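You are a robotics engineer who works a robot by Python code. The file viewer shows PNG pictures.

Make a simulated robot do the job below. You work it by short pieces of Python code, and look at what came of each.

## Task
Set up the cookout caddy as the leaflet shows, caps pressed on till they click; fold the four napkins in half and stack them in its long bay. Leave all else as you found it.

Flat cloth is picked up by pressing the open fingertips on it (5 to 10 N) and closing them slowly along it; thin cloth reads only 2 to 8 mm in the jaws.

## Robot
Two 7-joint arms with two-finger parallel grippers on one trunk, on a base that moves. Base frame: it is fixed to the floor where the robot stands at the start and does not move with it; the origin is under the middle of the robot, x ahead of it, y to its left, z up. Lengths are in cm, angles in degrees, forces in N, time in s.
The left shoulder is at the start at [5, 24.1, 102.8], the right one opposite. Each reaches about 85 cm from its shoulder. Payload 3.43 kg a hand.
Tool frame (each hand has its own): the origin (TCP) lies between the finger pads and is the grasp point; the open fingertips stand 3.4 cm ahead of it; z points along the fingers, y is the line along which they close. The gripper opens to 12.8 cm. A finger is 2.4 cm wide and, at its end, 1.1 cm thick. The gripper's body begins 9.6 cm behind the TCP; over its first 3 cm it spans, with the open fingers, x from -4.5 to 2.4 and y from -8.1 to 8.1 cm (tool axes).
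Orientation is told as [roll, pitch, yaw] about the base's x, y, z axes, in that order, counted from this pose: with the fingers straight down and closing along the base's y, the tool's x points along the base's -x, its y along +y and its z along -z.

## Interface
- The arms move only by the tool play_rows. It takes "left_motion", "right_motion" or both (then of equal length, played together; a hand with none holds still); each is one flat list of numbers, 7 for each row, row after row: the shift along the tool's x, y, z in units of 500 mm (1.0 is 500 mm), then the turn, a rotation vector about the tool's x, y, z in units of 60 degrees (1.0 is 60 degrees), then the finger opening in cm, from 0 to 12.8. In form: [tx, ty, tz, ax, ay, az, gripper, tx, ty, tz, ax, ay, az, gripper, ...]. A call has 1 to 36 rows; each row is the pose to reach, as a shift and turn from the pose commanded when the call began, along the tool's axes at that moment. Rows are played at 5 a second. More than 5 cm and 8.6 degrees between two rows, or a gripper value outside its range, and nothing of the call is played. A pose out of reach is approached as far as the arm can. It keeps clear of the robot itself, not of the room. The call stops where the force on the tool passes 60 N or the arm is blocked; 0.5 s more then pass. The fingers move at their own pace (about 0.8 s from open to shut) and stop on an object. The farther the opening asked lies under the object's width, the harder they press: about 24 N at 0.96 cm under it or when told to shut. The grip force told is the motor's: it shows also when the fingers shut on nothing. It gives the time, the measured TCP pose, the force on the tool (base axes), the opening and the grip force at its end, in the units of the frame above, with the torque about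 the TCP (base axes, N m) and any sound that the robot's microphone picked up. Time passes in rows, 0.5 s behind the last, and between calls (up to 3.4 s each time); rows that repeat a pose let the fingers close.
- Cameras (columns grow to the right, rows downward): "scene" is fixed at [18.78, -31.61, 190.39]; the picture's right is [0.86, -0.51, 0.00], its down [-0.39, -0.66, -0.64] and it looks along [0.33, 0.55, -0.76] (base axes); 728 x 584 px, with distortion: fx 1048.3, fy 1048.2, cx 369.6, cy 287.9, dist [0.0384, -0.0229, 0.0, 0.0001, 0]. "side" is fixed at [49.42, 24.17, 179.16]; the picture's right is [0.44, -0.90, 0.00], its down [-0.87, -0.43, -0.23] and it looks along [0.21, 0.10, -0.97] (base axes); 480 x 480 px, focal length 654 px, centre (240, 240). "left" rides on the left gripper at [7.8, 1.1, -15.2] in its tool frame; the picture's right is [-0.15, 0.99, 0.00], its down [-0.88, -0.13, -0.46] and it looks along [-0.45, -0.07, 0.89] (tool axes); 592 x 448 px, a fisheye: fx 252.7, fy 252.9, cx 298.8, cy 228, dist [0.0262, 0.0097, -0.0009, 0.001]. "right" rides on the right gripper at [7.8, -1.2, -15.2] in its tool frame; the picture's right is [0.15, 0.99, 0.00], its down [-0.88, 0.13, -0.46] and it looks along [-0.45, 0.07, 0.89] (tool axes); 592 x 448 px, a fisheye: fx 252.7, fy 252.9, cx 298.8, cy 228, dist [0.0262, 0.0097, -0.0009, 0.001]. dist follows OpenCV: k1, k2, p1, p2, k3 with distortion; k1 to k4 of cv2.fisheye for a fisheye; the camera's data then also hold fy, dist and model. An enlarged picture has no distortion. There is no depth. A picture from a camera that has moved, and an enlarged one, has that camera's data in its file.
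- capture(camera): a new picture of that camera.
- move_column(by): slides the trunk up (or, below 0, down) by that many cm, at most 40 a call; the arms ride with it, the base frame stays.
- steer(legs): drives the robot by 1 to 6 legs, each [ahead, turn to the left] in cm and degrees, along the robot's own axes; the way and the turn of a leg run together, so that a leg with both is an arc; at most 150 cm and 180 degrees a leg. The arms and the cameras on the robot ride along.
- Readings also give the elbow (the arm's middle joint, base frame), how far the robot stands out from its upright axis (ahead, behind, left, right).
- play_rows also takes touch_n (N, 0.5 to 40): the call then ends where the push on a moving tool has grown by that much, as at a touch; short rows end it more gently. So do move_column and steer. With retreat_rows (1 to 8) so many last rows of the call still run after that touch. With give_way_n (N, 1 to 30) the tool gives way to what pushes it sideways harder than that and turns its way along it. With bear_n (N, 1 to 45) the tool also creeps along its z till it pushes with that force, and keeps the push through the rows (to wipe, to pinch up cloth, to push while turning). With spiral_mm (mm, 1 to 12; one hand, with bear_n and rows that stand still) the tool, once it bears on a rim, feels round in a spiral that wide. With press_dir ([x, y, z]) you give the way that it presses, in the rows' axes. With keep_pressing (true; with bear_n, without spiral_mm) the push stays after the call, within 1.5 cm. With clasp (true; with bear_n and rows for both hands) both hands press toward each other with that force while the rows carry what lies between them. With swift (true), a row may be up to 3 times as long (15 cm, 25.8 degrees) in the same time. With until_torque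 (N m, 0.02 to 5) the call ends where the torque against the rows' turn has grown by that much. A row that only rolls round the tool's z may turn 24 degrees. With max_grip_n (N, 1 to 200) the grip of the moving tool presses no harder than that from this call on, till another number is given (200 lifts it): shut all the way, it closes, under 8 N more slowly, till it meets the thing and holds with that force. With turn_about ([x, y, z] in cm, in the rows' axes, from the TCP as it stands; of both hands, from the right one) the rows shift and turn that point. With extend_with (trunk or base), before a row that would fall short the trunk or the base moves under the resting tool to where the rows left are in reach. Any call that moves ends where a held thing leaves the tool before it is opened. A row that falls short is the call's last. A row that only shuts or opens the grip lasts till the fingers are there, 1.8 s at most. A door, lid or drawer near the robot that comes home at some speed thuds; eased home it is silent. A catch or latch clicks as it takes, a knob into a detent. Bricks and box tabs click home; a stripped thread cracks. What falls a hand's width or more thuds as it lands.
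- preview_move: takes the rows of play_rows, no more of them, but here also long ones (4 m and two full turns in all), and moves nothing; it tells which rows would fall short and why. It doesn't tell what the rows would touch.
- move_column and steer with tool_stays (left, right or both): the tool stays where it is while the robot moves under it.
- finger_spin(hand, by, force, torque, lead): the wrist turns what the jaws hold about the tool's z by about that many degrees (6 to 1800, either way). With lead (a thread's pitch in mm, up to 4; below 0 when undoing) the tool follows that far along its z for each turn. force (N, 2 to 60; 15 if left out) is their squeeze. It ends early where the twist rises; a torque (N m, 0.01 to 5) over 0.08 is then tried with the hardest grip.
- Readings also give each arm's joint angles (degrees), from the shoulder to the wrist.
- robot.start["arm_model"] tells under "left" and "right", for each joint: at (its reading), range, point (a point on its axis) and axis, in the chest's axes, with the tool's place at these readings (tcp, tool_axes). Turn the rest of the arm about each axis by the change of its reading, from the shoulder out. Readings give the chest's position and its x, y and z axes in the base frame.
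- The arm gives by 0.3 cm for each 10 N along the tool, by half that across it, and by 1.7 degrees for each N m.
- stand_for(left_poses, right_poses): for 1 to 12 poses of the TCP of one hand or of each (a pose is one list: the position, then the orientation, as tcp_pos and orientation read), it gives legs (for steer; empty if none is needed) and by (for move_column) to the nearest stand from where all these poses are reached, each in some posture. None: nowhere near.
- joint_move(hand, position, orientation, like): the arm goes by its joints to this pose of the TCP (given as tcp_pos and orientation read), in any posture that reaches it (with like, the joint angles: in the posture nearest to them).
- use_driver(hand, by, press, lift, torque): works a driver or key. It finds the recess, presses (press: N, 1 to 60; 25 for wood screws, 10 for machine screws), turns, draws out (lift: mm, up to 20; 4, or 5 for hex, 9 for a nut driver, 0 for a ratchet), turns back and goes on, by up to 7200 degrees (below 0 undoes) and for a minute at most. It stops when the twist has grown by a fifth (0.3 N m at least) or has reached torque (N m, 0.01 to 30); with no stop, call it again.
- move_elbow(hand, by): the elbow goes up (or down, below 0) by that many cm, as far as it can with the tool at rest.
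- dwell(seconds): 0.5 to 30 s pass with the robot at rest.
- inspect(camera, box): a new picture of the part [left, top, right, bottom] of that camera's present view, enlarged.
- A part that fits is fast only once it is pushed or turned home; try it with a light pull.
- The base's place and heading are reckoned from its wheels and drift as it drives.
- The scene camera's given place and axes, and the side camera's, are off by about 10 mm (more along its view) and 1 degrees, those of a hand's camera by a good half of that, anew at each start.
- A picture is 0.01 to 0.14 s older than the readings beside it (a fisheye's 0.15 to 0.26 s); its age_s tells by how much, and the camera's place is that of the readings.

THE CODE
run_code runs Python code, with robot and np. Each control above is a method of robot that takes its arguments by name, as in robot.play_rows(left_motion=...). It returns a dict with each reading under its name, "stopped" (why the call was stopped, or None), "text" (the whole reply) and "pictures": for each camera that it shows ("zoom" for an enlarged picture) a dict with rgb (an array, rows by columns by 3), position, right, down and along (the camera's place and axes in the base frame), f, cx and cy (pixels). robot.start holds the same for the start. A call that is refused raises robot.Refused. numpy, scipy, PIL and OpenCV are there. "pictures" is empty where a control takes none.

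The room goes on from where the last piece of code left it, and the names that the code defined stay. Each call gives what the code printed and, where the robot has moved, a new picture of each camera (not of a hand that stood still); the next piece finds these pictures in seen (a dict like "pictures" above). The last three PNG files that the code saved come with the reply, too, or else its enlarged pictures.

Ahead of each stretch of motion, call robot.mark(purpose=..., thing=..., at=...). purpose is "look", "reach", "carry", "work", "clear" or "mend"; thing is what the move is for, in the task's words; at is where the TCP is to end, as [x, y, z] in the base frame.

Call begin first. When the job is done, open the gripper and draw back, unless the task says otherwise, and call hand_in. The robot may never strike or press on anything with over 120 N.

Request:
begin()

```text
The code runs in /workdir/runs/start0.
clock: 0.0
left_tcp_pos: [37.6, 50.82, 103.18]
left_orientation: [0.0, 0.0, 0.0]
left_contact_force: [0.0, 0.0, 0.0]
left_moment: [0.0, 0.0, 0.0]
left_width: 12.8
left_gripper_force: 0.1
left_joint angles: [-3.0, 128.3, 6.6, 82.6, 127.8, -96.7, -1.8]
left_elbow: [8.0, 48.3, 122.0]
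right_tcp_pos: [30.5, -0.0, 106.16]
right_orientation: [0.0, 0.0, 0.0]
right_contact_force: [0.0, 0.0, 0.0]
right_moment: [0.0, 0.0, 0.0]
right_width: 12.8
right_gripper_force: 0.1
right_joint angles: [134.4, 13.4, -87.4, 94.8, -45.5, 97.8, -94.4]
right_elbow: [26.8, -29.3, 124.3]
trunk travel left (down, up): [-19.9, 20.2]
robot x, y, heading: [-0.01, 0.23, 0.1]
stands out: [42.0, 28.0, 59.0, 35.0]
chest position: [-0.0, -0.0, 102.8]
chest axes: [[1.0, 0.0, 0.0], [0.0, 1.0, 0.0], [0.0, 0.0, 1.0]]
at 0 s; pictures: scene, right, left, side
```

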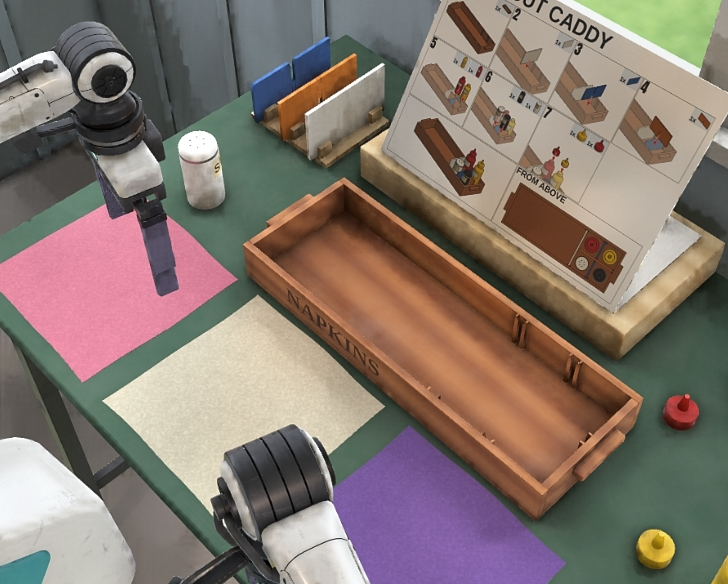

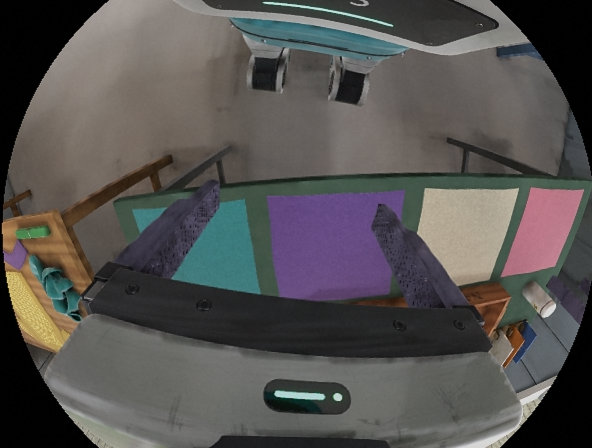

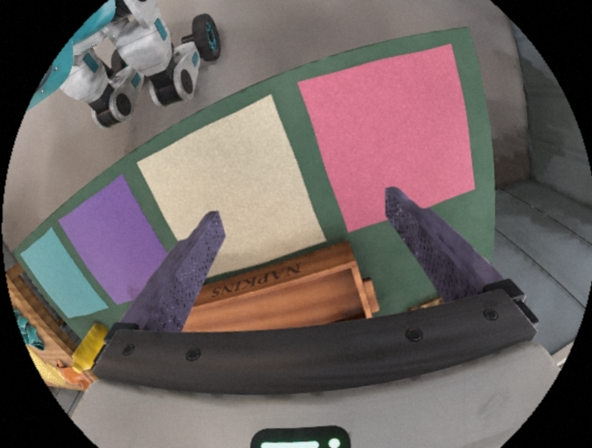

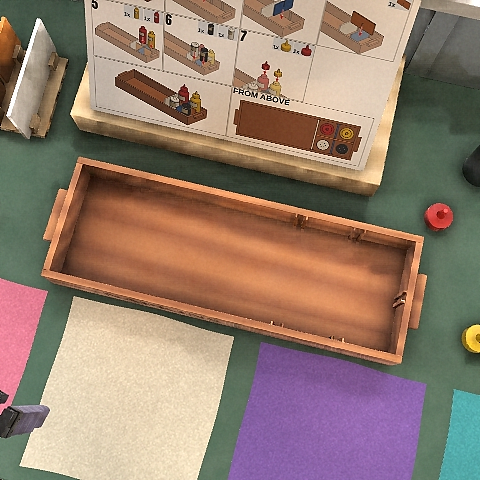

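```python
import json
print(robot.start.keys())
print(robot.start['arm_model'])
for k,v in robot.start['pictures'].items():
    print(k,{a:(b if a!='rgb' else b.shape) for a,b in v.items()})
from PIL import Image
def zoom(cam,box,name=None):
    r=robot.inspect(camera=cam,box=box)
    p=r['pictures']['zoom']
    if name: Image.fromarray(p['rgb']).save(name)
    return p
z1=zoom('scene',[400,0,728,200],'z1.png')
z2=zoom('scene',[380,90,660,320],'z2.png')
z3=zoom('side',[80,0,420,190],'z3.png')
print({a:(b if a!='rgb' else b.shape) for a,b in z1.items()})
```

```text
dict_keys(['stopped', 'text', 'clock', 'left_tcp_pos', 'left_orientation', 'left_contact_force', 'left_moment', 'left_width', 'left_gripper_force', 'left_joint angles', 'left_elbow', 'right_tcp_pos', 'right_orientation', 'right_contact_force', 'right_moment', 'right_width', 'right_gripper_force', 'right_joint angles', 'right_elbow', 'trunk travel left (down, up)', 'robot x, y, heading', 'stands out', 'chest position', 'chest axes', 'pictures', 'arm_model'])
{'left': {'at': [-3.03, 128.27, 6.6, 82.58, 127.76, -96.72, -1.76], 'range': [[-66.0, 170.0], [-23.0, 147.0], [-147.0, 147.0], [2.0, 144.0], [-164.0, 164.0], [-115.0, 115.0], [-172.0, 172.0]], 'point': [[5.0, 17.67, 0.0], [5.0, 24.11, 0.0], [5.3, 31.42, 5.75], [8.01, 48.31, 19.25], [17.34, 50.18, 21.59], [37.59, 50.81, 23.98], [37.6, 50.81, 18.48]], 'axis': [[0.0, -1.0, 0.0], [0.9986, 0.0, -0.0528], [-0.0327, -0.7851, -0.6184], [0.0736, 0.6152, -0.7849], [-0.9926, -0.0307, -0.1171], [0.031, -0.9995, -0.0003], [-0.0002, -0.0003, 1.0]], 'slides': [False, False, False, False, False, False, False], 'tcp': [37.6, 50.82, 0.38], 'tool_axes': [[-1.0, -0.0002, -0.0002], [-0.0002, 1.0, 0.0003], [0.0002, 0.0003, -1.0]]}, 'right': {'at': [134.39, 13.37, -87.44, 94.76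, -45.51, 97.84, -94.36], 'range': [[-66.0, 170.0], [-23.0, 147.0], [-147.0, 147.0], [2.0, 144.0], [-164.0, 164.0], [-115.0, 115.0], [-172.0, 172.0]], 'point': [[5.0, -17.68, 0.0], [5.0, -24.12, 0.0], [11.47, -26.27, 6.33], [26.82, -29.34, 21.48], [28.96, -20.15, 24.18], [30.5, 0.0, 26.96], [30.5, 0.0, 21.46]], 'axis': [[0.0, -1.0, 0.0], [0.6995, 0.0, -0.7146], [0.6953, -0.2312, 0.6805], [-0.7062, -0.0435, 0.7067], [0.0756, 0.9878, 0.1363], [-0.9971, 0.0763, 0.0001], [-0.0001, 0.0, -1.0]], 'slides': [False, False, False, False, False, False, False], 'tcp': [30.5, 0.0, 3.36], 'tool_axes': [[-1.0, 0.0003, 0.0001], [0.0003, 1.0, 0.0], [-0.0001, 0.0, -1.0]]}}
scene {'position': array([ 18.78, -31.61, 190.39]), 'right': array([ 0.8578, -0.514 ,  0.    ]), 'down': array([-0.393 , -0.6558, -0.6446]), 'along': array([ 0.3313,  0.5529, -0.7645]), 'f': 1048.3, 'cx': 369.6, 'cy': 287.9, 'fy': 1048.2, 'dist': array([ 0.0384, -0.0229,  0.    ,  0.0001,  0.    ]), 'model': 'radial', 'age_s': 0.104, 'rgb': (584, 728, 3)}
right {'position': array([ 22.75,  -1.22, 121.35]), 'right': array([-1.471e-01,  9.892e-01,  4.000e-04]), 'down': array([0.881 , 0.1308, 0.4547]), 'along': array([ 0.4497,  0.0672, -0.8906]), 'f': 252.7, 'cx': 298.8, 'cy': 228.0, 'fy': 252.9, 'dist': array([ 0.0262,  0.0097, -0.0009,  0.001 ]), 'model': 'fisheye', 'age_s': 0.195, 'rgb': (448, 592, 3)}
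left {'position': array([ 29.83,  52.03, 118.3 ]), 'right': array([1.453e-01, 9.894e-01, 2.000e-04]), 'down': array([ 0.8811, -0.1295,  0.4548]), 'along': array([ 0.45  , -0.0659, -0.8906]), 'f': 252.7, 'cx': 298.8, 'cy': 228.0, 'fy': 252.9, 'dist': array([ 0.0262,  0.0097, -0.0009,  0.001 ]), 'model': 'fisheye', 'age_s': 0.247, 'rgb': (448, 592, 3)}
side {'position': array([ 49.42,  24.17, 179.16]), 'right': array([ 0.4403, -0.8979,  0.    ]), 'down': array([-0.8737, -0.4284, -0.2306]), 'along': array([ 0.2071,  0.1015, -0.973 ]), 'f': 653.5, 'cx': 240.0, 'cy': 240.0, 'age_s': 0.092, 'rgb': (480, 480, 3)}
{'position': array([ 18.78, -31.61, 190.39]), 'right': array([ 0.8578, -0.514 ,  0.    ]), 'down': array([-0.393 , -0.6558, -0.6446]), 'along': array([ 0.3313,  0.5529, -0.7645]), 'f': 2337.7, 'cx': -67.8, 'cy': 661.9, 'age_s': 0.104, 'rgb': (581, 728, 3)}
at 0 s; pictures: z1.png, z2.png, z3.png
```

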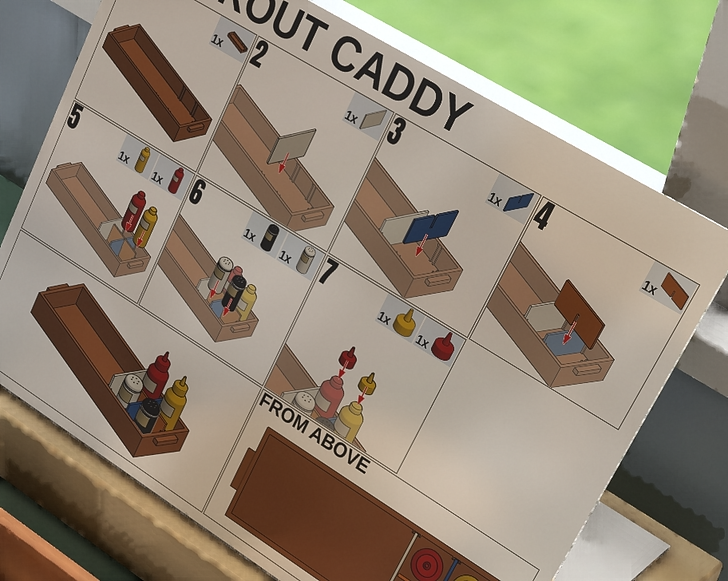

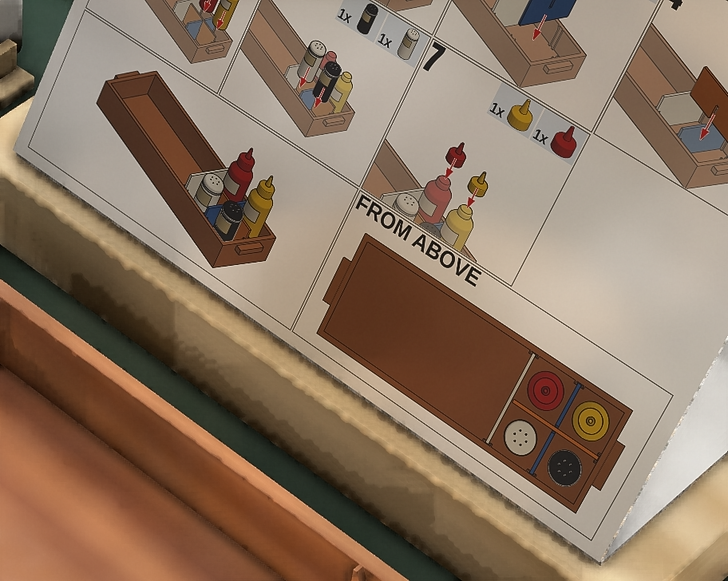

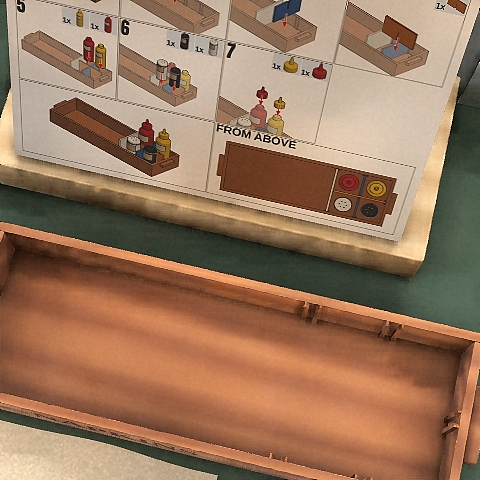

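```python
z1=zoom('scene',[480,15,640,135],'z1.png')
z2=zoom('scene',[590,80,720,190],'z2.png')
z3=zoom('scene',[240,25,400,175],'z3.png')
```

```text
at 0 s; pictures: z1.png, z2.png, z3.png
```

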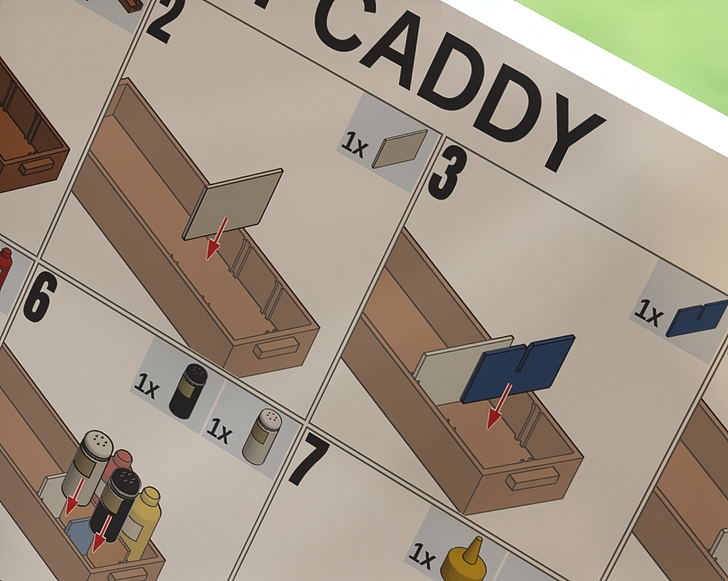

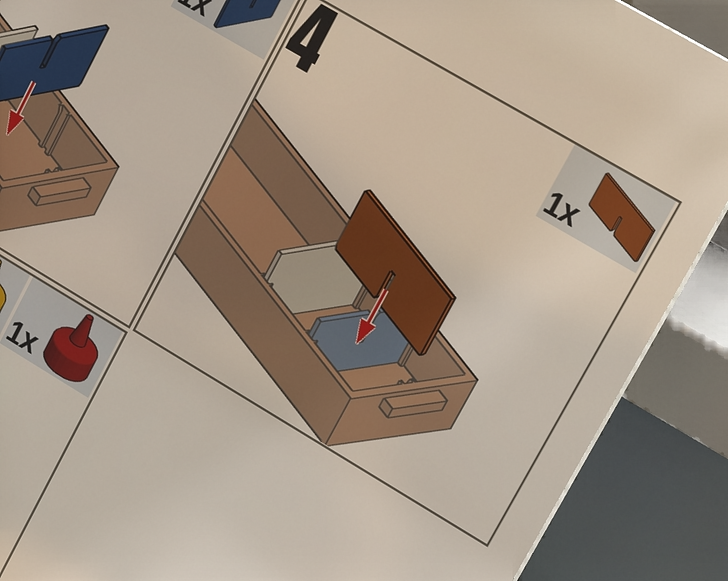

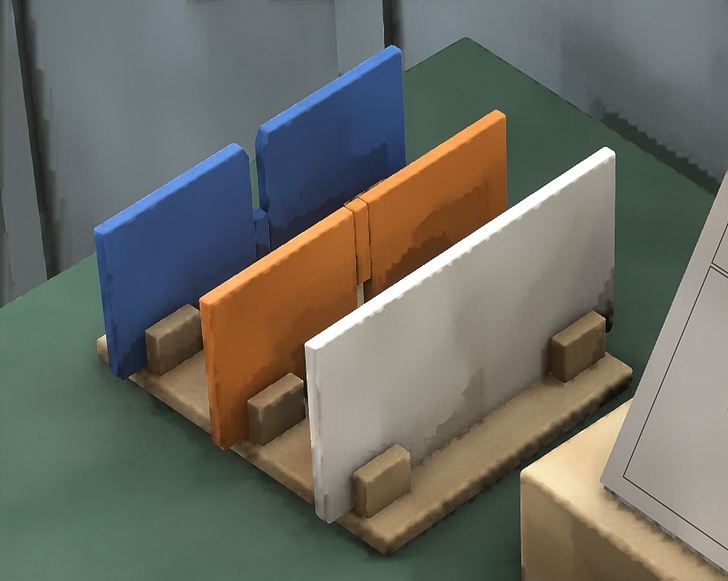

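```python
z1=zoom('scene',[400,280,660,530],'z1.png')
z2=zoom('side',[250,190,450,380],'z2.png')
z3=zoom('side',[0,10,130,150],'z3.png')
```

```text
at 0 s; pictures: z1.png, z2.png, z3.png
```

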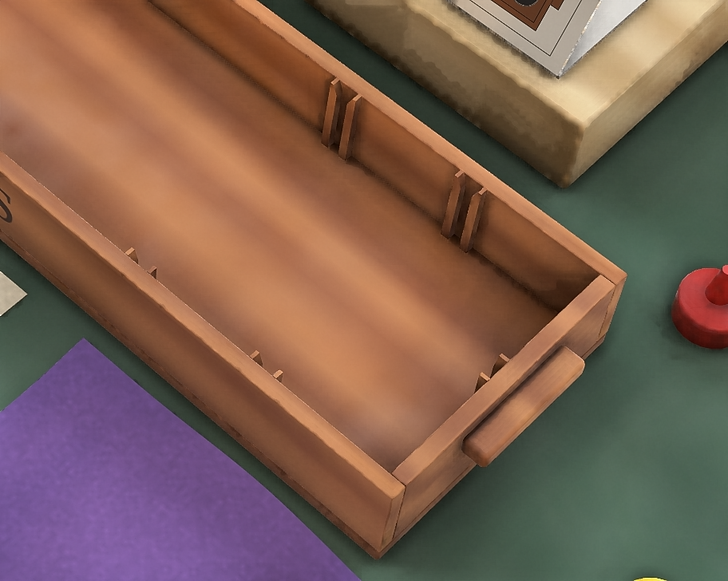

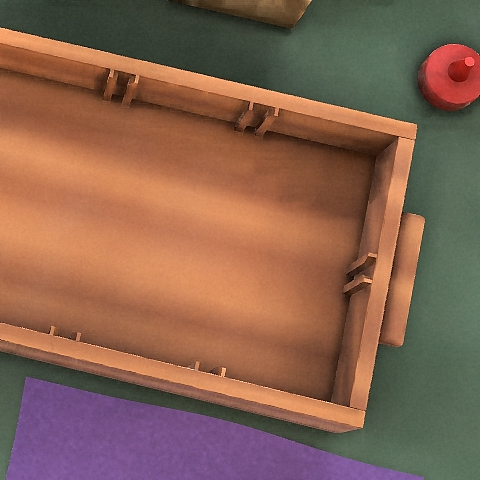

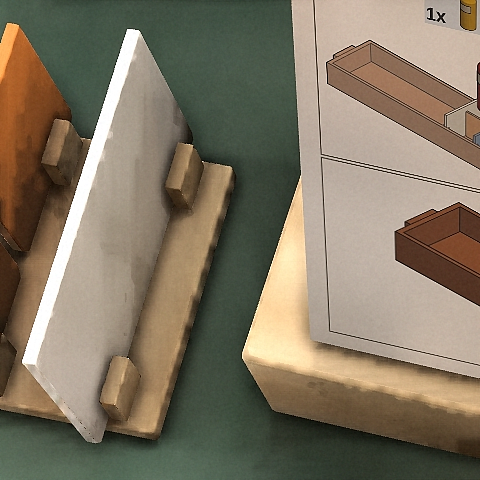

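```python
import cv2
from scipy.spatial.transform import Rotation as Rot
from scipy.optimize import least_squares
np.set_printoptions(precision=2,suppress=True,linewidth=160)
def camR(c): return np.array([c['right'],c['down'],c['along']],float)
def Kof(c): return np.array([[c['f'],0,c['cx']],[0,c.get('fy',c['f']),c['cy']],[0,0,1.]])
def ray(c,uv):
    uv=np.array(uv,float).reshape(1,1,2)
    m=c.get('model')
    if m=='fisheye':
        xy=cv2.fisheye.undistortPoints(uv,Kof(c),np.array(c['dist'],float)).ravel()
    elif m=='radial':
        xy=cv2.undistortPoints(uv,Kof(c),np.array(c['dist'],float)).ravel()
    else:
        xy=np.array([(uv[0,0,0]-c['cx'])/c['f'],(uv[0,0,1]-c['cy'])/c.get('fy',c['f'])])
    d=camR(c).T@np.array([xy[0],xy[1],1]); return np.array(c['position'],float),d/np.linalg.norm(d)
def proj(c,P):
    P=np.atleast_2d(np.array(P,float)); q=(P-np.array(c['position']))@camR(c).T
    m=c.get('model')
    if m=='fisheye':
        r=np.hypot(q[:,0],q[:,1]); th=np.arctan2(r,q[:,2]); k=c['dist']
        td=th*(1+k[0]*th**2+k[1]*th**4+k[2]*th**6+k[3]*th**8)
        s=td/np.maximum(r,1e-9)
        uv=np.c_[c['f']*q[:,0]*s+c['cx'],c['fy']*q[:,1]*s+c['cy']]
    elif m=='radial':
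        uv=cv2.projectPoints(q,np.zeros(3),np.zeros(3),Kof(c),np.array(c['dist'],float))[0].reshape(-1,2)
    else:
        uv=np.c_[c['f']*q[:,0]/q[:,2]+c['cx'],c.get('fy',c['f'])*q[:,1]/q[:,2]+c['cy']]
    return uv[0] if len(uv)==1 else uv
def onz(c,uv,z):
    o,d=ray(c,uv); return o+d*(z-o[2])/d[2]
def tri(*obs):
    A=np.zeros((3,3));b=np.zeros(3);rs=[ray(c,uv) for c,uv in obs]
    for o,d in rs:
        M=np.eye(3)-np.outer(d,d);A+=M;b+=M@o
    p=np.linalg.solve(A,b)
    return p,[round(float(np.linalg.norm(np.cross(p-o,d))),2) for o,d in rs]
S0=robot.start['pictures']
sc,sd,L0,R0=S0['scene'],S0['side'],S0['left'],S0['right']
for n,obs in {
 'pink BR':[(sc,(237,280)),(sd,(47,292)),(L0,(347,232)),(R0,(502,276))],
 'cream far L':[(sc,(259,295)),(sd,(73,297)),(L0,(326,241))],
 'cream far R':[(sc,(384,407)),(sd,(233,337))],
 'cream near L':[(sc,(103,401)),(sd,(21,466)),(L0,(272,95)),(R0,(519,188))],
 'purple far L':[(sc,(410,427)),(sd,(261,344))],
 'purple far R':[(sc,(566,566)),(sd,(426,383)),(L0,(117,304))],
 'caddy far L top':[(sc,(345,178)),(sd,(79,157))],
 'caddy near L top':[(sc,(244,245)),(sd,(42,273))],
 'caddy far R top':[(sc,(643,398)),(sd,(423,237))],
 'caddy near R top':[(sc,(545,490)),(sd,(402,360))],
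 'redcap tip':[(sc,(686,396)),(sd,(443,214))],
}.items(): print(n,*tri(*obs))
z1=zoom('right',[0,150,200,400],'z1.png')
z2=zoom('left',[0,220,180,420],'z2.png')
z3=zoom('side',[380,100,480,400],'z3.png')
```

```text
pink BR [50.45 57.37 80.77] [1.03, 0.34, 0.29, 0.94]
cream far L [51.64 53.23 81.88] [0.72, 0.51, 0.39]
cream far R [56.55 28.54 83.71] [0.27, 0.27]
cream near L [27.25 48.33 80.62] [1.08, 0.64, 0.26, 0.7]
purple far L [57.51 24.4  84.  ] [0.39, 0.39]
purple far R [63.23  1.01 81.59] [0.67, 0.58, 0.43]
caddy far L top [69.36 59.69 90.06] [0.17, 0.17]
caddy near L top [52.19 56.21 89.37] [0.09, 0.09]
caddy far R top [80.17 10.56 90.46] [0.24, 0.24]
caddy near R top [63.2   6.67 90.87] [0.26, 0.26]
redcap tip [85.34  8.94 88.89] [0.46, 0.46]
at 0 s; pictures: z1.png, z2.png, z3.png
```

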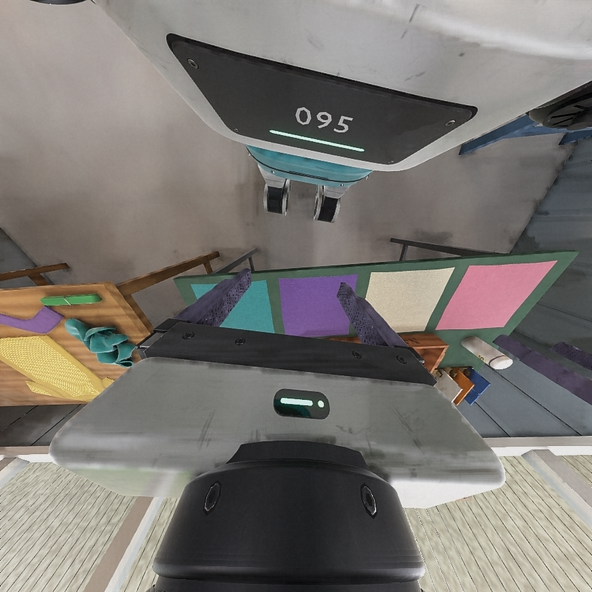

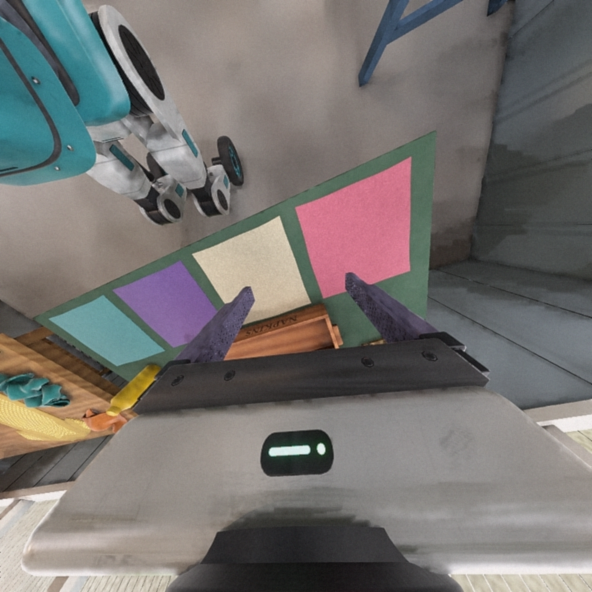

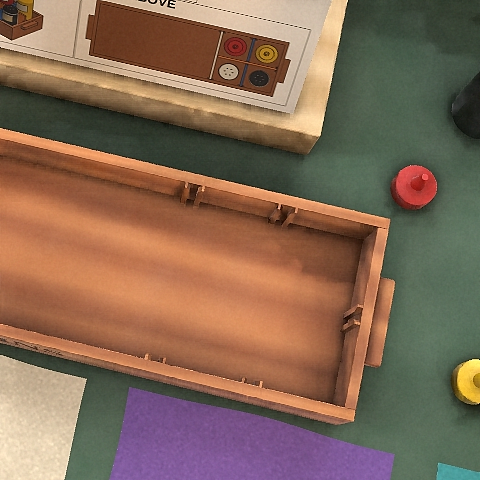

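```python
from PIL import ImageDraw
def patch(cam,c,uv,half=12,out=180):
    """enlarged patch around pixel uv of camera cam (c = full picture's data); returns a pinhole cam dict with rgb"""
    H,W=c['rgb'].shape[:2]
    hw=W/12; hh=H/12
    x0=min(max(uv[0]-hw,0),W-2*hw); y0=min(max(uv[1]-hh,0),H-2*hh)
    z=robot.inspect(camera=cam,box=[int(x0),int(y0),int(x0+2*hw),int(y0+2*hh)])['pictures']['zoom']
    o,d=ray(c,uv); q=proj(z,o+d*100)
    s=z['f']/c['f']; h=half*s
    k=out/(2*h)
    M=np.array([[k,0,out/2-k*q[0]],[0,k,out/2-k*q[1]]])
    im=cv2.warpAffine(z['rgb'],M,(out,out),flags=cv2.INTER_CUBIC)
    p={a:z[a] for a in ('position','right','down','along')}
    p.update(f=z['f']*k,cx=k*z['cx']+M[0,2],cy=k*z['cy']+M[1,2],rgb=im,s=s)
    return p
def montage(ps,names,fn,cols=5,step=20):
    out=ps[0]['rgb'].shape[0]; rows=(len(ps)+cols-1)//cols
    im=Image.new('RGB',(cols*(out+6),rows*(out+6)),(255,255,255)); dr=ImageDraw.Draw(im)
    for i,(p,n) in enumerate(zip(ps,names)):
        x=(i%cols)*(out+6);y=(i//cols)*(out+6)
        im.paste(Image.fromarray(p['rgb']),(x,y))
        c=out//2
        for t in range(c%step,out,step):
            for u in range(c%step,out,step):
                dr.point((x+t,y+u),fill=(0,255,255))
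        for a,b in ((-14,-6),(6,14)):
            dr.line((x+c+a,y+c,x+c+b,y+c),fill=(0,255,255)); dr.line((x+c,y+c+a,x+c,y+c+b),fill=(0,255,255))
        dr.text((x+2,y+2),n,fill=(255,255,0))
    im.save(fn)
for cam,c,uv in (('left',L0,(347,232)),('left',L0,(117,304)),('right',R0,(502,276)),('scene',sc,(237,280))):
    p=patch(cam,c,uv); print(cam,p['s'],p['along'],c['along'])
P0={
 'scene':{'pinkFR':(237,280),'pinkNR':(82,380),'creamFL':(259,295),'creamFR':(384,407),'creamNL':(103,401),'purpFL':(410,427),'purpFR':(566,566),'cFL':(345,178),'cNL':(244,245),'cFR':(643,398),'cNR':(545,490),'whN':(307,113),'whF':(383,64),'orF':(355,54),'redtip':(686,396)},
 'side':{'pinkFR':(47,292),'creamFL':(73,297),'creamFR':(233,337),'creamNL':(21,466),'purpFL':(261,344),'purpFR':(426,383),'tealFL':(454,389),'cFL':(79,157),'cNL':(42,273),'cFR':(423,237),'cNR':(402,360),'whN':(8,117),'whF':(39,19),'orF':(3,17),'redtip':(443,214)},
 'left':{'pinkFR':(347,232),'pinkNR':(298,82),'pinkNL':(452,44),'pinkFL':(475,189),'creamFL':(326,241),'creamNL':(272,95),'creamNR':(137,162),'purpNL':(122,175),'purpNR':(59,219),'purpFR':(117,304),'tealNL':(52,227),'tealFL':(107,308),'tealFR':(72,317),'tealNR':(19,254),'cNL':(357,262)},
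 'right':{'pinkFR':(502,276),'pinkNR':(531,188),'pinkNL':(584,190),'pinkFL':(558,265),'creamNL':(519,188),'creamNR':(424,188),'purpNL':(404,191),'purpNR':(268,196),'tealNL':(245,200),'tealNR':(134,209),'cNL':(511,291)}}
PP={}
for cam in P0:
    PP[cam]={n:patch(cam,S0[cam],uv,half=9) for n,uv in P0[cam].items()}
montage(list(PP['scene'].values()),list(PP['scene']),'m1.png')
montage(list(PP['side'].values()),list(PP['side']),'m2.png')
montage(list(PP['left'].values())+list(PP['right'].values()),list(PP['left'])+['R'+n for n in PP['right']],'m3.png')
```

```text
left 5.663237039968342 [ 0.45 -0.07 -0.89] [ 0.45 -0.07 -0.89]
left 3.006727344677483 [ 0.45 -0.07 -0.89] [ 0.45 -0.07 -0.89]
right 2.7823506133755442 [ 0.45  0.07 -0.89] [ 0.45  0.07 -0.89]
scene 5.987885147381475 [ 0.33  0.55 -0.76] [ 0.33  0.55 -0.76]
at 0 s; pictures: m1.png, m2.png, m3.png
```

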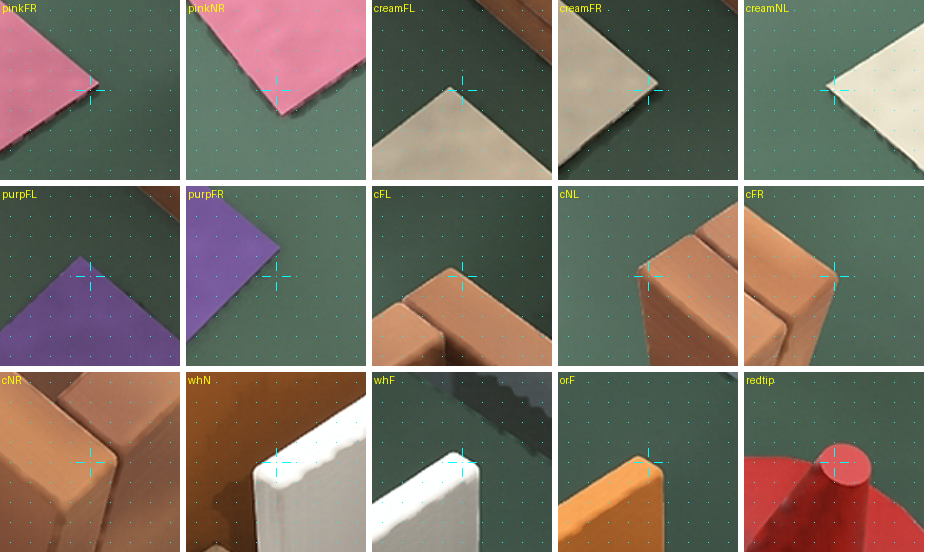

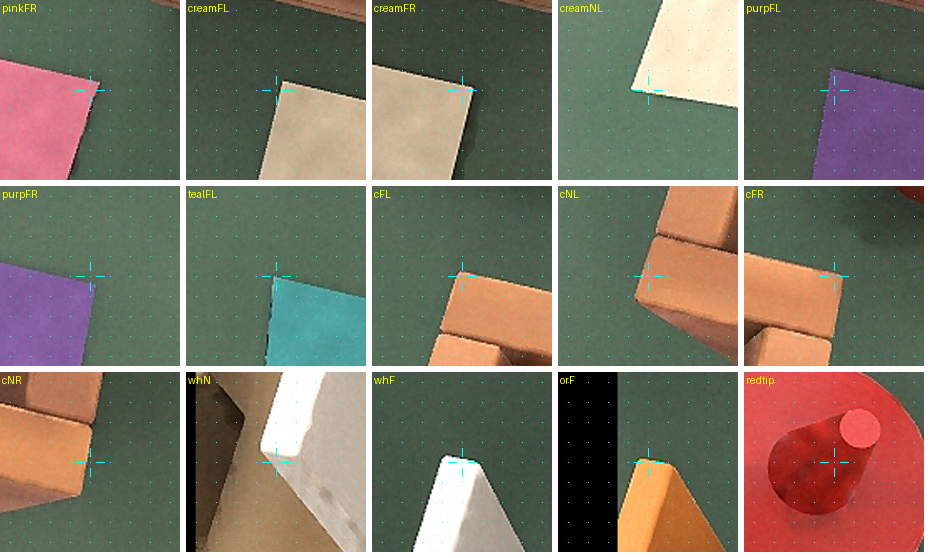

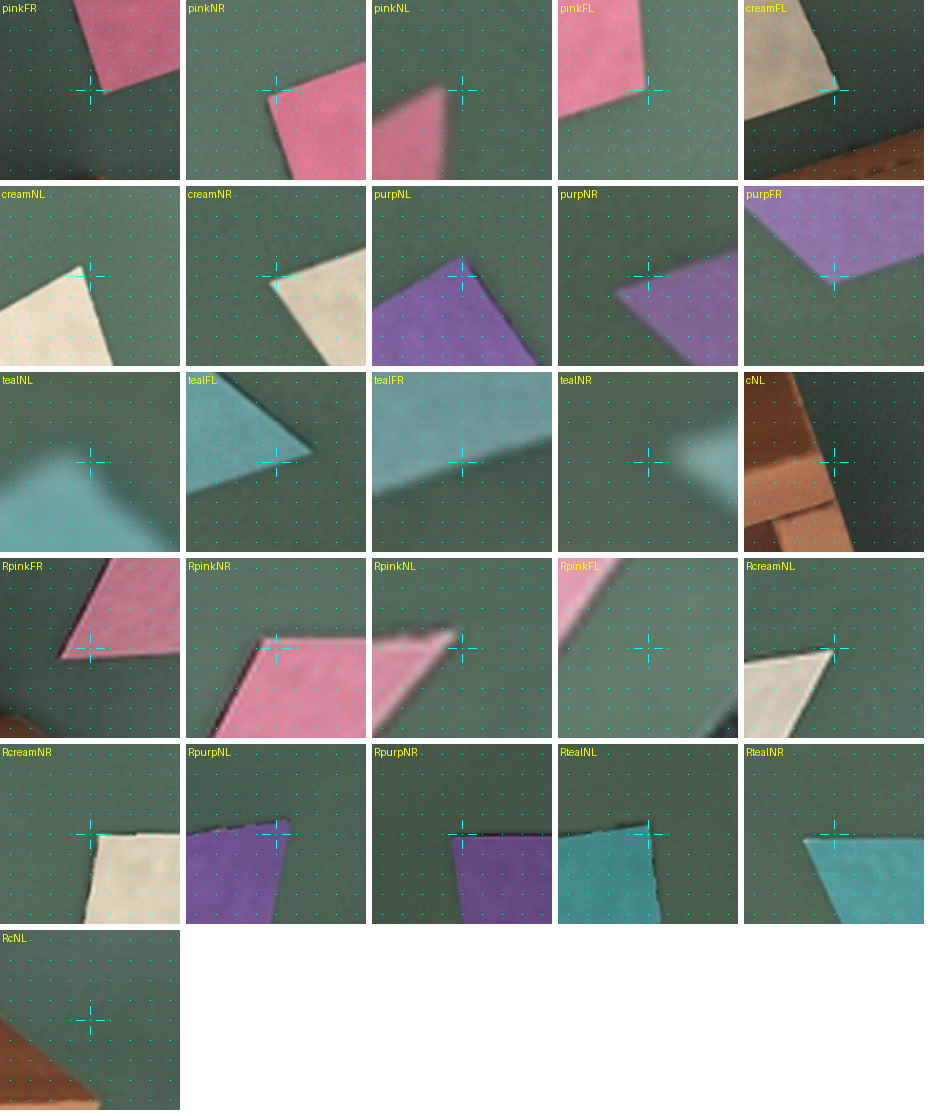

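```python
def mpx(names,n,xy,cols=5,out=180):
    i=list(names).index(n); return (xy[0]-(i%cols)*(out+6),xy[1]-(i//cols)*(out+6))
def camdir(p,uv):
    return np.array([(uv[0]-p['cx'])/p['f'],(uv[1]-p['cy'])/p['f'],1.])
OBS=[]  # (cam name, cam dict(pose), direction in cam frame, point name, sigma rad)
def add(cam,p,uv,name,sig=None):
    d=camdir(p,uv); d/=np.linalg.norm(d)
    if sig is None: sig={'scene':0.0003,'side':0.0004}.get(cam,0.0012)
    OBS.append((cam,{a:np.array(p[a],float) for a in ('position','right','down','along')},d,name,sig))
pk={'scene':{'pinkFR':(99,83),'pinkNR':(281,115),'creamFL':(450,87),'creamFR':(658,83),'creamNL':(826,86),'purpFL':(80,256),'purpFR':(280,247),'cFL':(451,267),'cNL':(637,269),'cFR':(838,275),'cNR':(63,509),'whN':(265,479),'whF':(466,458),'orF':(650,463),'redtip':(846,465)},
'side':{'pinkFR':(99,83),'creamFL':(283,81),'creamFR':(474,88),'creamNL':(631,90),'purpFL':(831,68),'purpFR':(95,285),'tealFL':(274,276),'cFL':(459,271),'cNL':(635,298),'cFR':(843,276),'cNR':(80,494),'whN':(278,454),'whF':(461,459),'orF':(656,461),'redtip':(860,428)},
'left':{'pinkFR':(104,94),'pinkNR':(267,97),'pinkNL':(445,85),'pinkFL':(647,92),'creamFL':(839,88),'creamNL':(81,266),'creamNR':(270,283),'purpNL':(463,257),'purpNR':(613,292),'purpFR':(833,285),'tealFL':(314,451),'cNL':(821,455)},
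'right':{'pinkFR':(61,658),'pinkNR':(262,638),'pinkNL':(460,630),'creamNL':(834,650),'creamNR':(98,834),'purpNL':(290,820),'purpNR':(452,837),'tealNL':(649,825),'tealNR':(803,839)}}
m3n=list(PP['left'])+['R'+n for n in PP['right']]
for cam in pk:
    for n,xy in pk[cam].items():
        if cam in('scene','side'): uv=mpx(PP[cam],n,xy)
        else: uv=mpx(m3n,n if cam=='left' else 'R'+n,xy)
        add(cam,PP[cam][n],uv,n)
CAMS=['scene','side','left','right']
CAL={c:np.zeros(6) for c in CAMS}   # correction in the camera's own axes: shift cm, rotvec rad
def orth(R):
    u,s,vt=np.linalg.svd(R); return u@vt
def corr(c,k):
    R=orth(camR(c)); c2=dict(c); c2['position']=np.array(c['position'],float)+R.T@k[:3]
    R2=Rot.from_rotvec(k[3:]).as_matrix().T@R
    c2['right'],c2['down'],c2['along']=R2; return c2
PT={}; FIX={}
def bundle(extra=None,verbose=True):
    global ZT
    names=sorted({o[3] for o in OBS if o[3] not in FIX})
    for n in names:
        if n not in PT:
            os_=[o for o in OBS if o[3]==n]
            A=np.zeros((3,3));b=np.zeros(3)
            for o in os_:
                c=corr(o[1],CAL[o[0]]); d=camR(c).T@o[2]; M=np.eye(3)-np.outer(d,d);A+=M;b+=M@c['position']
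            A[2,2]+=1e-3;b[2]+=1e-3*85
            PT[n]=np.linalg.solve(A,b)
    x0=np.r_[np.concatenate([CAL[c] for c in CAMS]),np.concatenate([PT[n] for n in names]),globals().get('ZT',81.5)]
    Rs=[orth(camR(o[1])) for o in OBS]
    def f(x,det=False):
        cal={c:x[6*i:6*i+6] for i,c in enumerate(CAMS)}; dR={c:Rot.from_rotvec(cal[c][3:]).as_matrix() for c in CAMS}
        P={n:x[24+3*i:27+3*i] for i,n in enumerate(names)}; P.update(FIX); zt=x[-1]
        r=[]
        for o,R in zip(OBS,Rs):
            q=dR[o[0]].T@(R@(P[o[3]]-o[1]['position'])-cal[o[0]][:3]); q=q/np.linalg.norm(q)
            r.append((q-o[2])/o[4])
        if det: return np.linalg.norm(r,axis=1)
        r=list(np.concatenate(r))
        for c in CAMS:
            s=1 if c in('scene','side') else 0.55
            r+=list(cal[c][:3]/(s*np.array([.6,.6,1.0])))+list(cal[c][3:]/(s*np.radians(.65)))
        for n in names:
            if n[:4] in('pink','crea','purp','teal'): r.append((P[n][2]-zt-0.2)/0.12)
        if extra: r+=list(extra(P,zt))
        return np.array(r)
    s=least_squares(f,x0,loss='soft_l1',f_scale=2.5,x_scale='jac')
    x=s.x
    for i,c in enumerate(CAMS): CAL[c]=x[6*i:6*i+6]
    for i,n in enumerate(names): PT[n]=x[24+3*i:27+3*i]
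    ZT=x[-1]
    cov=np.linalg.pinv(s.jac.T@s.jac); sg=np.sqrt(np.diag(cov))
    if verbose:
        for i,c in enumerate(CAMS): print(c,CAL[c][:3],np.degrees(CAL[c][3:]),'sd',sg[6*i:6*i+3],np.degrees(sg[6*i+3:6*i+6]))
        print('ZT',ZT,sg[-1],'cost',s.cost)
        for i,n in enumerate(names): print(n,PT[n],sg[24+3*i:27+3*i])
        e=f(x,True); print('bad',[(o[0],o[3],round(v,1)) for o,v in zip(OBS,e) if v>2.5])
def ex0(P,zt):
    a,b,c,d=P['cFL'],P['cFR'],P['cNR'],P['cNL']
    return [(a[2]-b[2])/.03,(a[2]-c[2])/.03,(a[2]-d[2])/.03,*((a-b-d+c)[:2]/.04),np.dot(a-b,a-d)/50/.04,(P['whN'][2]-P['whF'][2])/.05]
bundle(ex0)
z1=zoom('scene',[85,160,215,310],'z1.png')
z2=zoom('side',[0,375,80,455],'z2.png')
z3=zoom('left',[190,150,420,280],'z3.png')
```

```text
scene [-0.14  0.36 -1.35] [-0.35  0.06  0.41] sd [0.4  0.34 0.68] [0.13 0.17 0.18]
side [-0.25 -0.1   0.58] [ 0.31  0.08 -0.17] sd [0.37 0.4  0.49] [0.22 0.19 0.2 ]
left [-0.13 -0.12  0.47] [0.14 0.2  0.  ] sd [0.3  0.27 0.38] [0.25 0.16 0.2 ]
right [ 0.13  0.28 -0.32] [-0.47 -0.2  -0.06] sd [0.28 0.27 0.39] [0.25 0.22 0.2 ]
ZT 80.02642634301395 0.49263335212932347 cost 5.973837350427622
cFL [70.43 61.46 86.74] [0.44 0.38 0.46]
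cFR [81.81 10.5  86.74] [0.47 0.33 0.46]
cNL [52.36 57.42 86.74] [0.35 0.34 0.46]
cNR [63.73  6.46 86.74] [0.37 0.3  0.46]
creamFL [51.99 53.64 80.21] [0.36 0.33 0.5 ]
creamFR [57.27 29.07 80.23] [0.35 0.26 0.5 ]
creamNL [27.27 48.45 80.24] [0.3  0.29 0.49]
creamNR [32.55 23.83 80.19] [0.29 0.24 0.49]
orF [84.79 82.35 88.69] [0.58 0.6  0.56]
pinkFL [45.65 82.1  80.23] [0.39 0.51 0.51]
pinkFR [50.9  57.51 80.22] [0.36 0.34 0.5 ]
pinkNL [20.88 76.85 80.28] [0.36 0.47 0.51]
pinkNR [26.17 52.34 80.25] [0.3  0.31 0.49]
purpFL [58.37 25.19 80.21] [0.36 0.26 0.5 ]
purpFR [63.65  0.63 80.22] [0.38 0.33 0.5 ]
purpNL [33.64 19.97 80.19] [0.29 0.24 0.49]
purpNR [38.87 -4.49 80.27] [0.31 0.34 0.51]
redtip [87.77  8.82 84.6 ] [0.51 0.35 0.49]
tealFL [64.73 -3.25 80.22] [0.39 0.35 0.5 ]
tealNL [39.94 -8.35 80.23] [0.33 0.37 0.51]
tealNR [ 45.1  -32.7   80.23] [0.4  0.64 0.51]
whF [86.31 76.47 90.16] [0.56 0.52 0.5 ]
whN [70.54 72.39 90.16] [0.46 0.47 0.5 ]
bad []
at 0 s; pictures: z1.png, z2.png, z3.png
```

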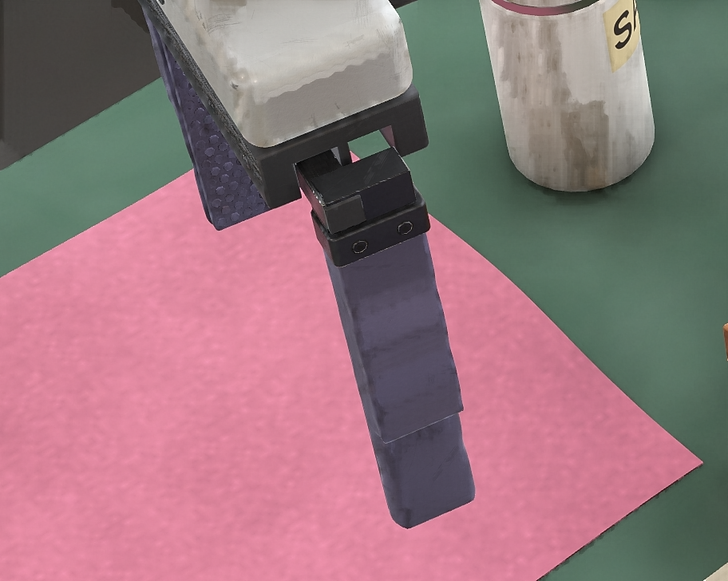

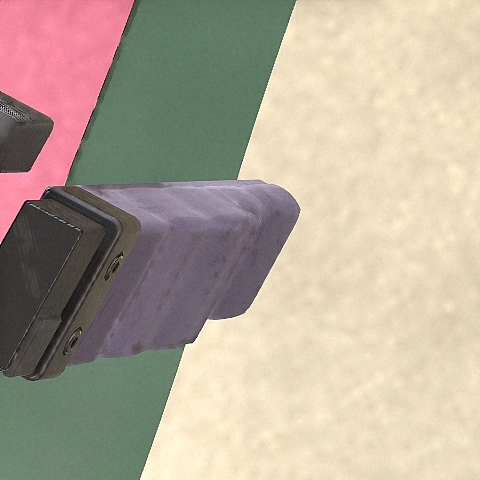

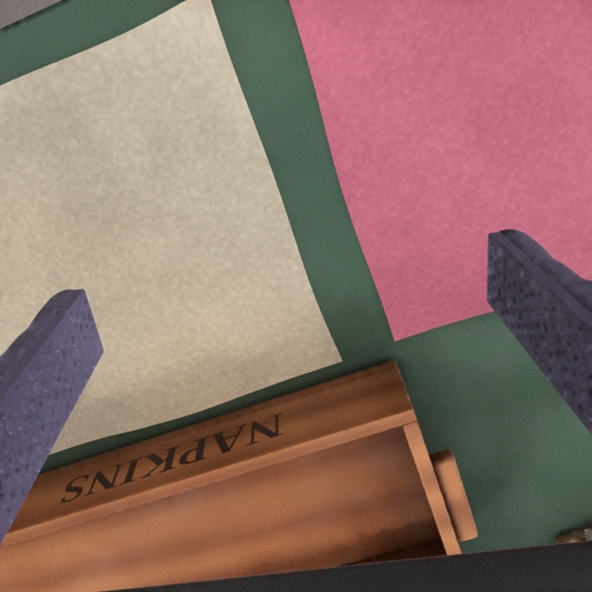

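```python
def C(cam,c): return corr(c,CAL[cam])
def overlay(cam,c,segs=(),pts=(),fn='o.png',scale=1,col=(0,255,255)):
    cc=C(cam,c); im=Image.fromarray(c['rgb']); 
    if scale!=1: im=im.resize((int(im.width*scale),int(im.height*scale)),Image.BICUBIC)
    dr=ImageDraw.Draw(im)
    for a,b in segs:
        L=np.linspace(a,b,12); uv=(proj(cc,L)+.5)*scale-.5; dr.line([tuple(p) for p in uv],fill=col)
    for p in pts:
        u,v=(proj(cc,p)+.5)*scale-.5; dr.ellipse((u-2,v-2,u+2,v+2),outline=(255,255,0))
    if fn: im.save(fn)
    return im
def Rof(rpy): return Rot.from_euler('xyz',rpy,degrees=True).as_matrix()@np.diag([-1.,1,-1])
def rpyof(R): return Rot.from_matrix(R@np.diag([-1.,1,-1])).as_euler('xyz',degrees=True)
def fingers(p,R,w):
    s=[]
    for sg in(-1,1):
        c=[p+R@np.array([x,sg*(w/2+y),3.4]) for x,y in((-1.2,0),(1.2,0),(1.2,1.1),(-1.2,1.1))]
        s+=[(c[i],c[(i+1)%4]) for i in range(4)]
    return s
fs=fingers(np.array(robot.start['left_tcp_pos']),Rof([0,0,0]),12.8)
overlay('scene',z1,fs,fn='o1.png'); overlay('side',z2,fs,fn='o2.png'); overlay('left',z3,fs,fn='o3.png')
```

```text
at 0 s; pictures: o1.png, o2.png, o3.png
```

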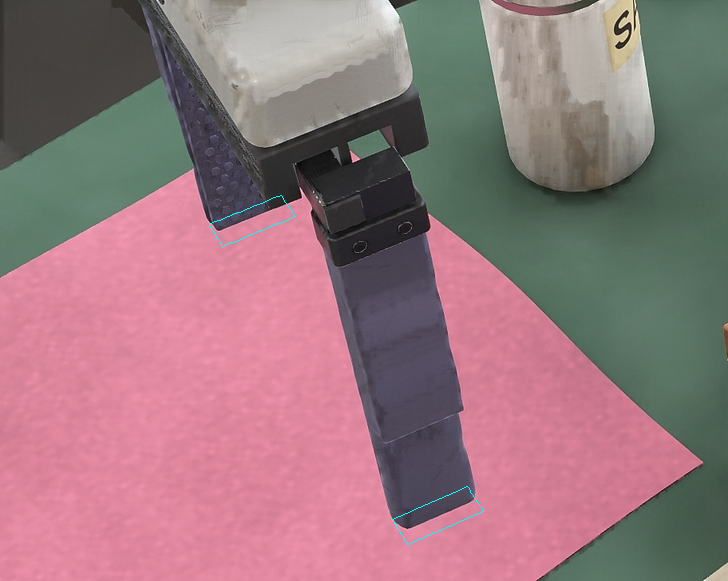

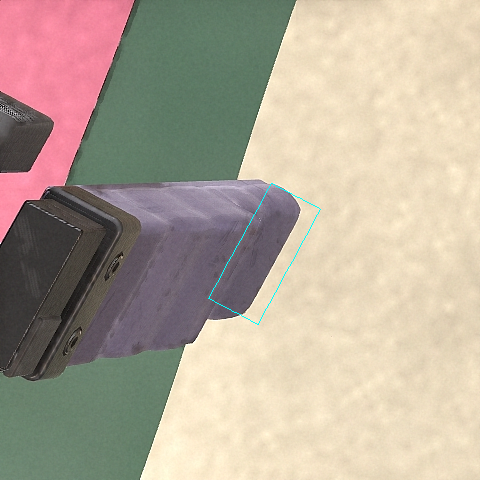

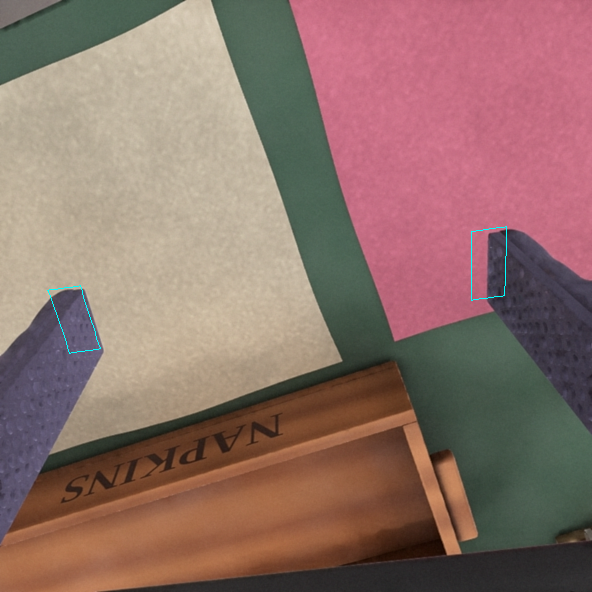

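```python
zr=zoom('scene',[245,30,395,170],'z1.png')
za=zoom('scene',[490,295,615,395],'z2.png')
zb=zoom('scene',[410,370,610,460],'z3.png')
```

```text
at 0 s; pictures: z1.png, z2.png, z3.png
```

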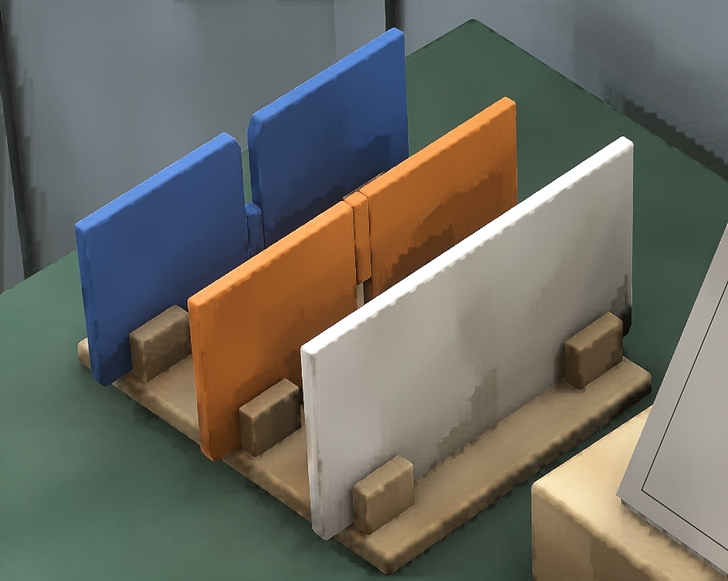

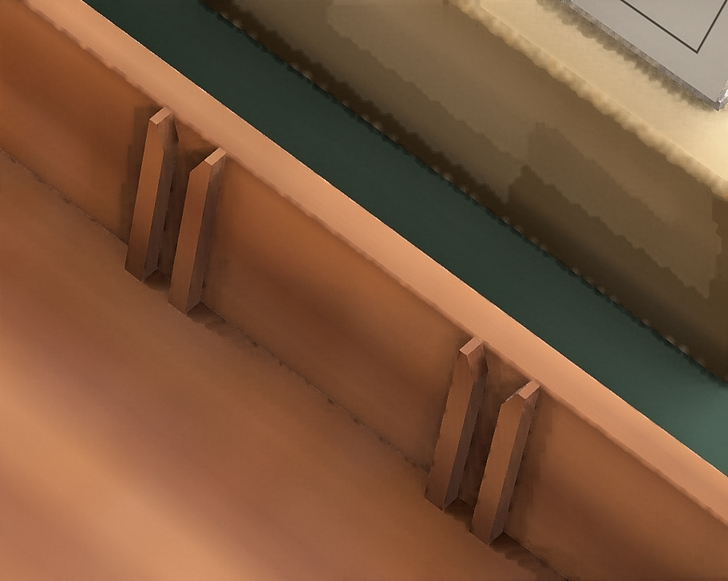

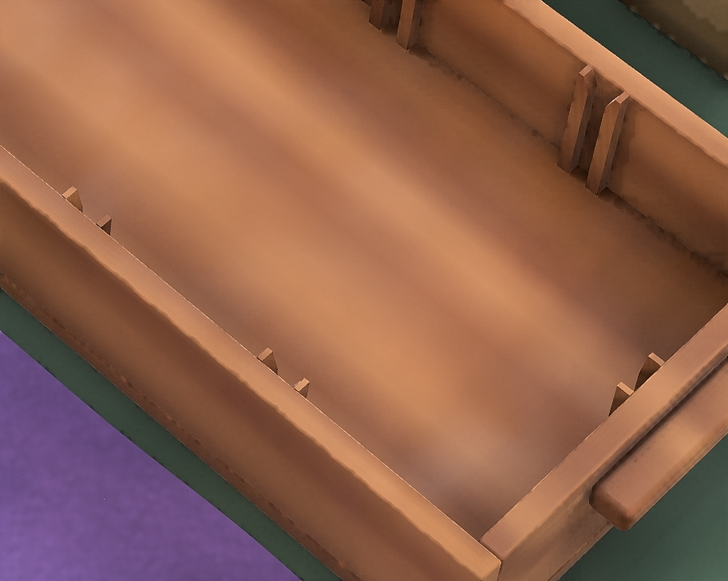

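```python
ya=zoom('side',[285,185,375,275],'z1.png')
yb=zoom('side',[262,285,352,375],'z2.png')
yc=zoom('side',[355,255,445,345],'z3.png')
```

```text
at 0 s; pictures: z1.png, z2.png, z3.png
```

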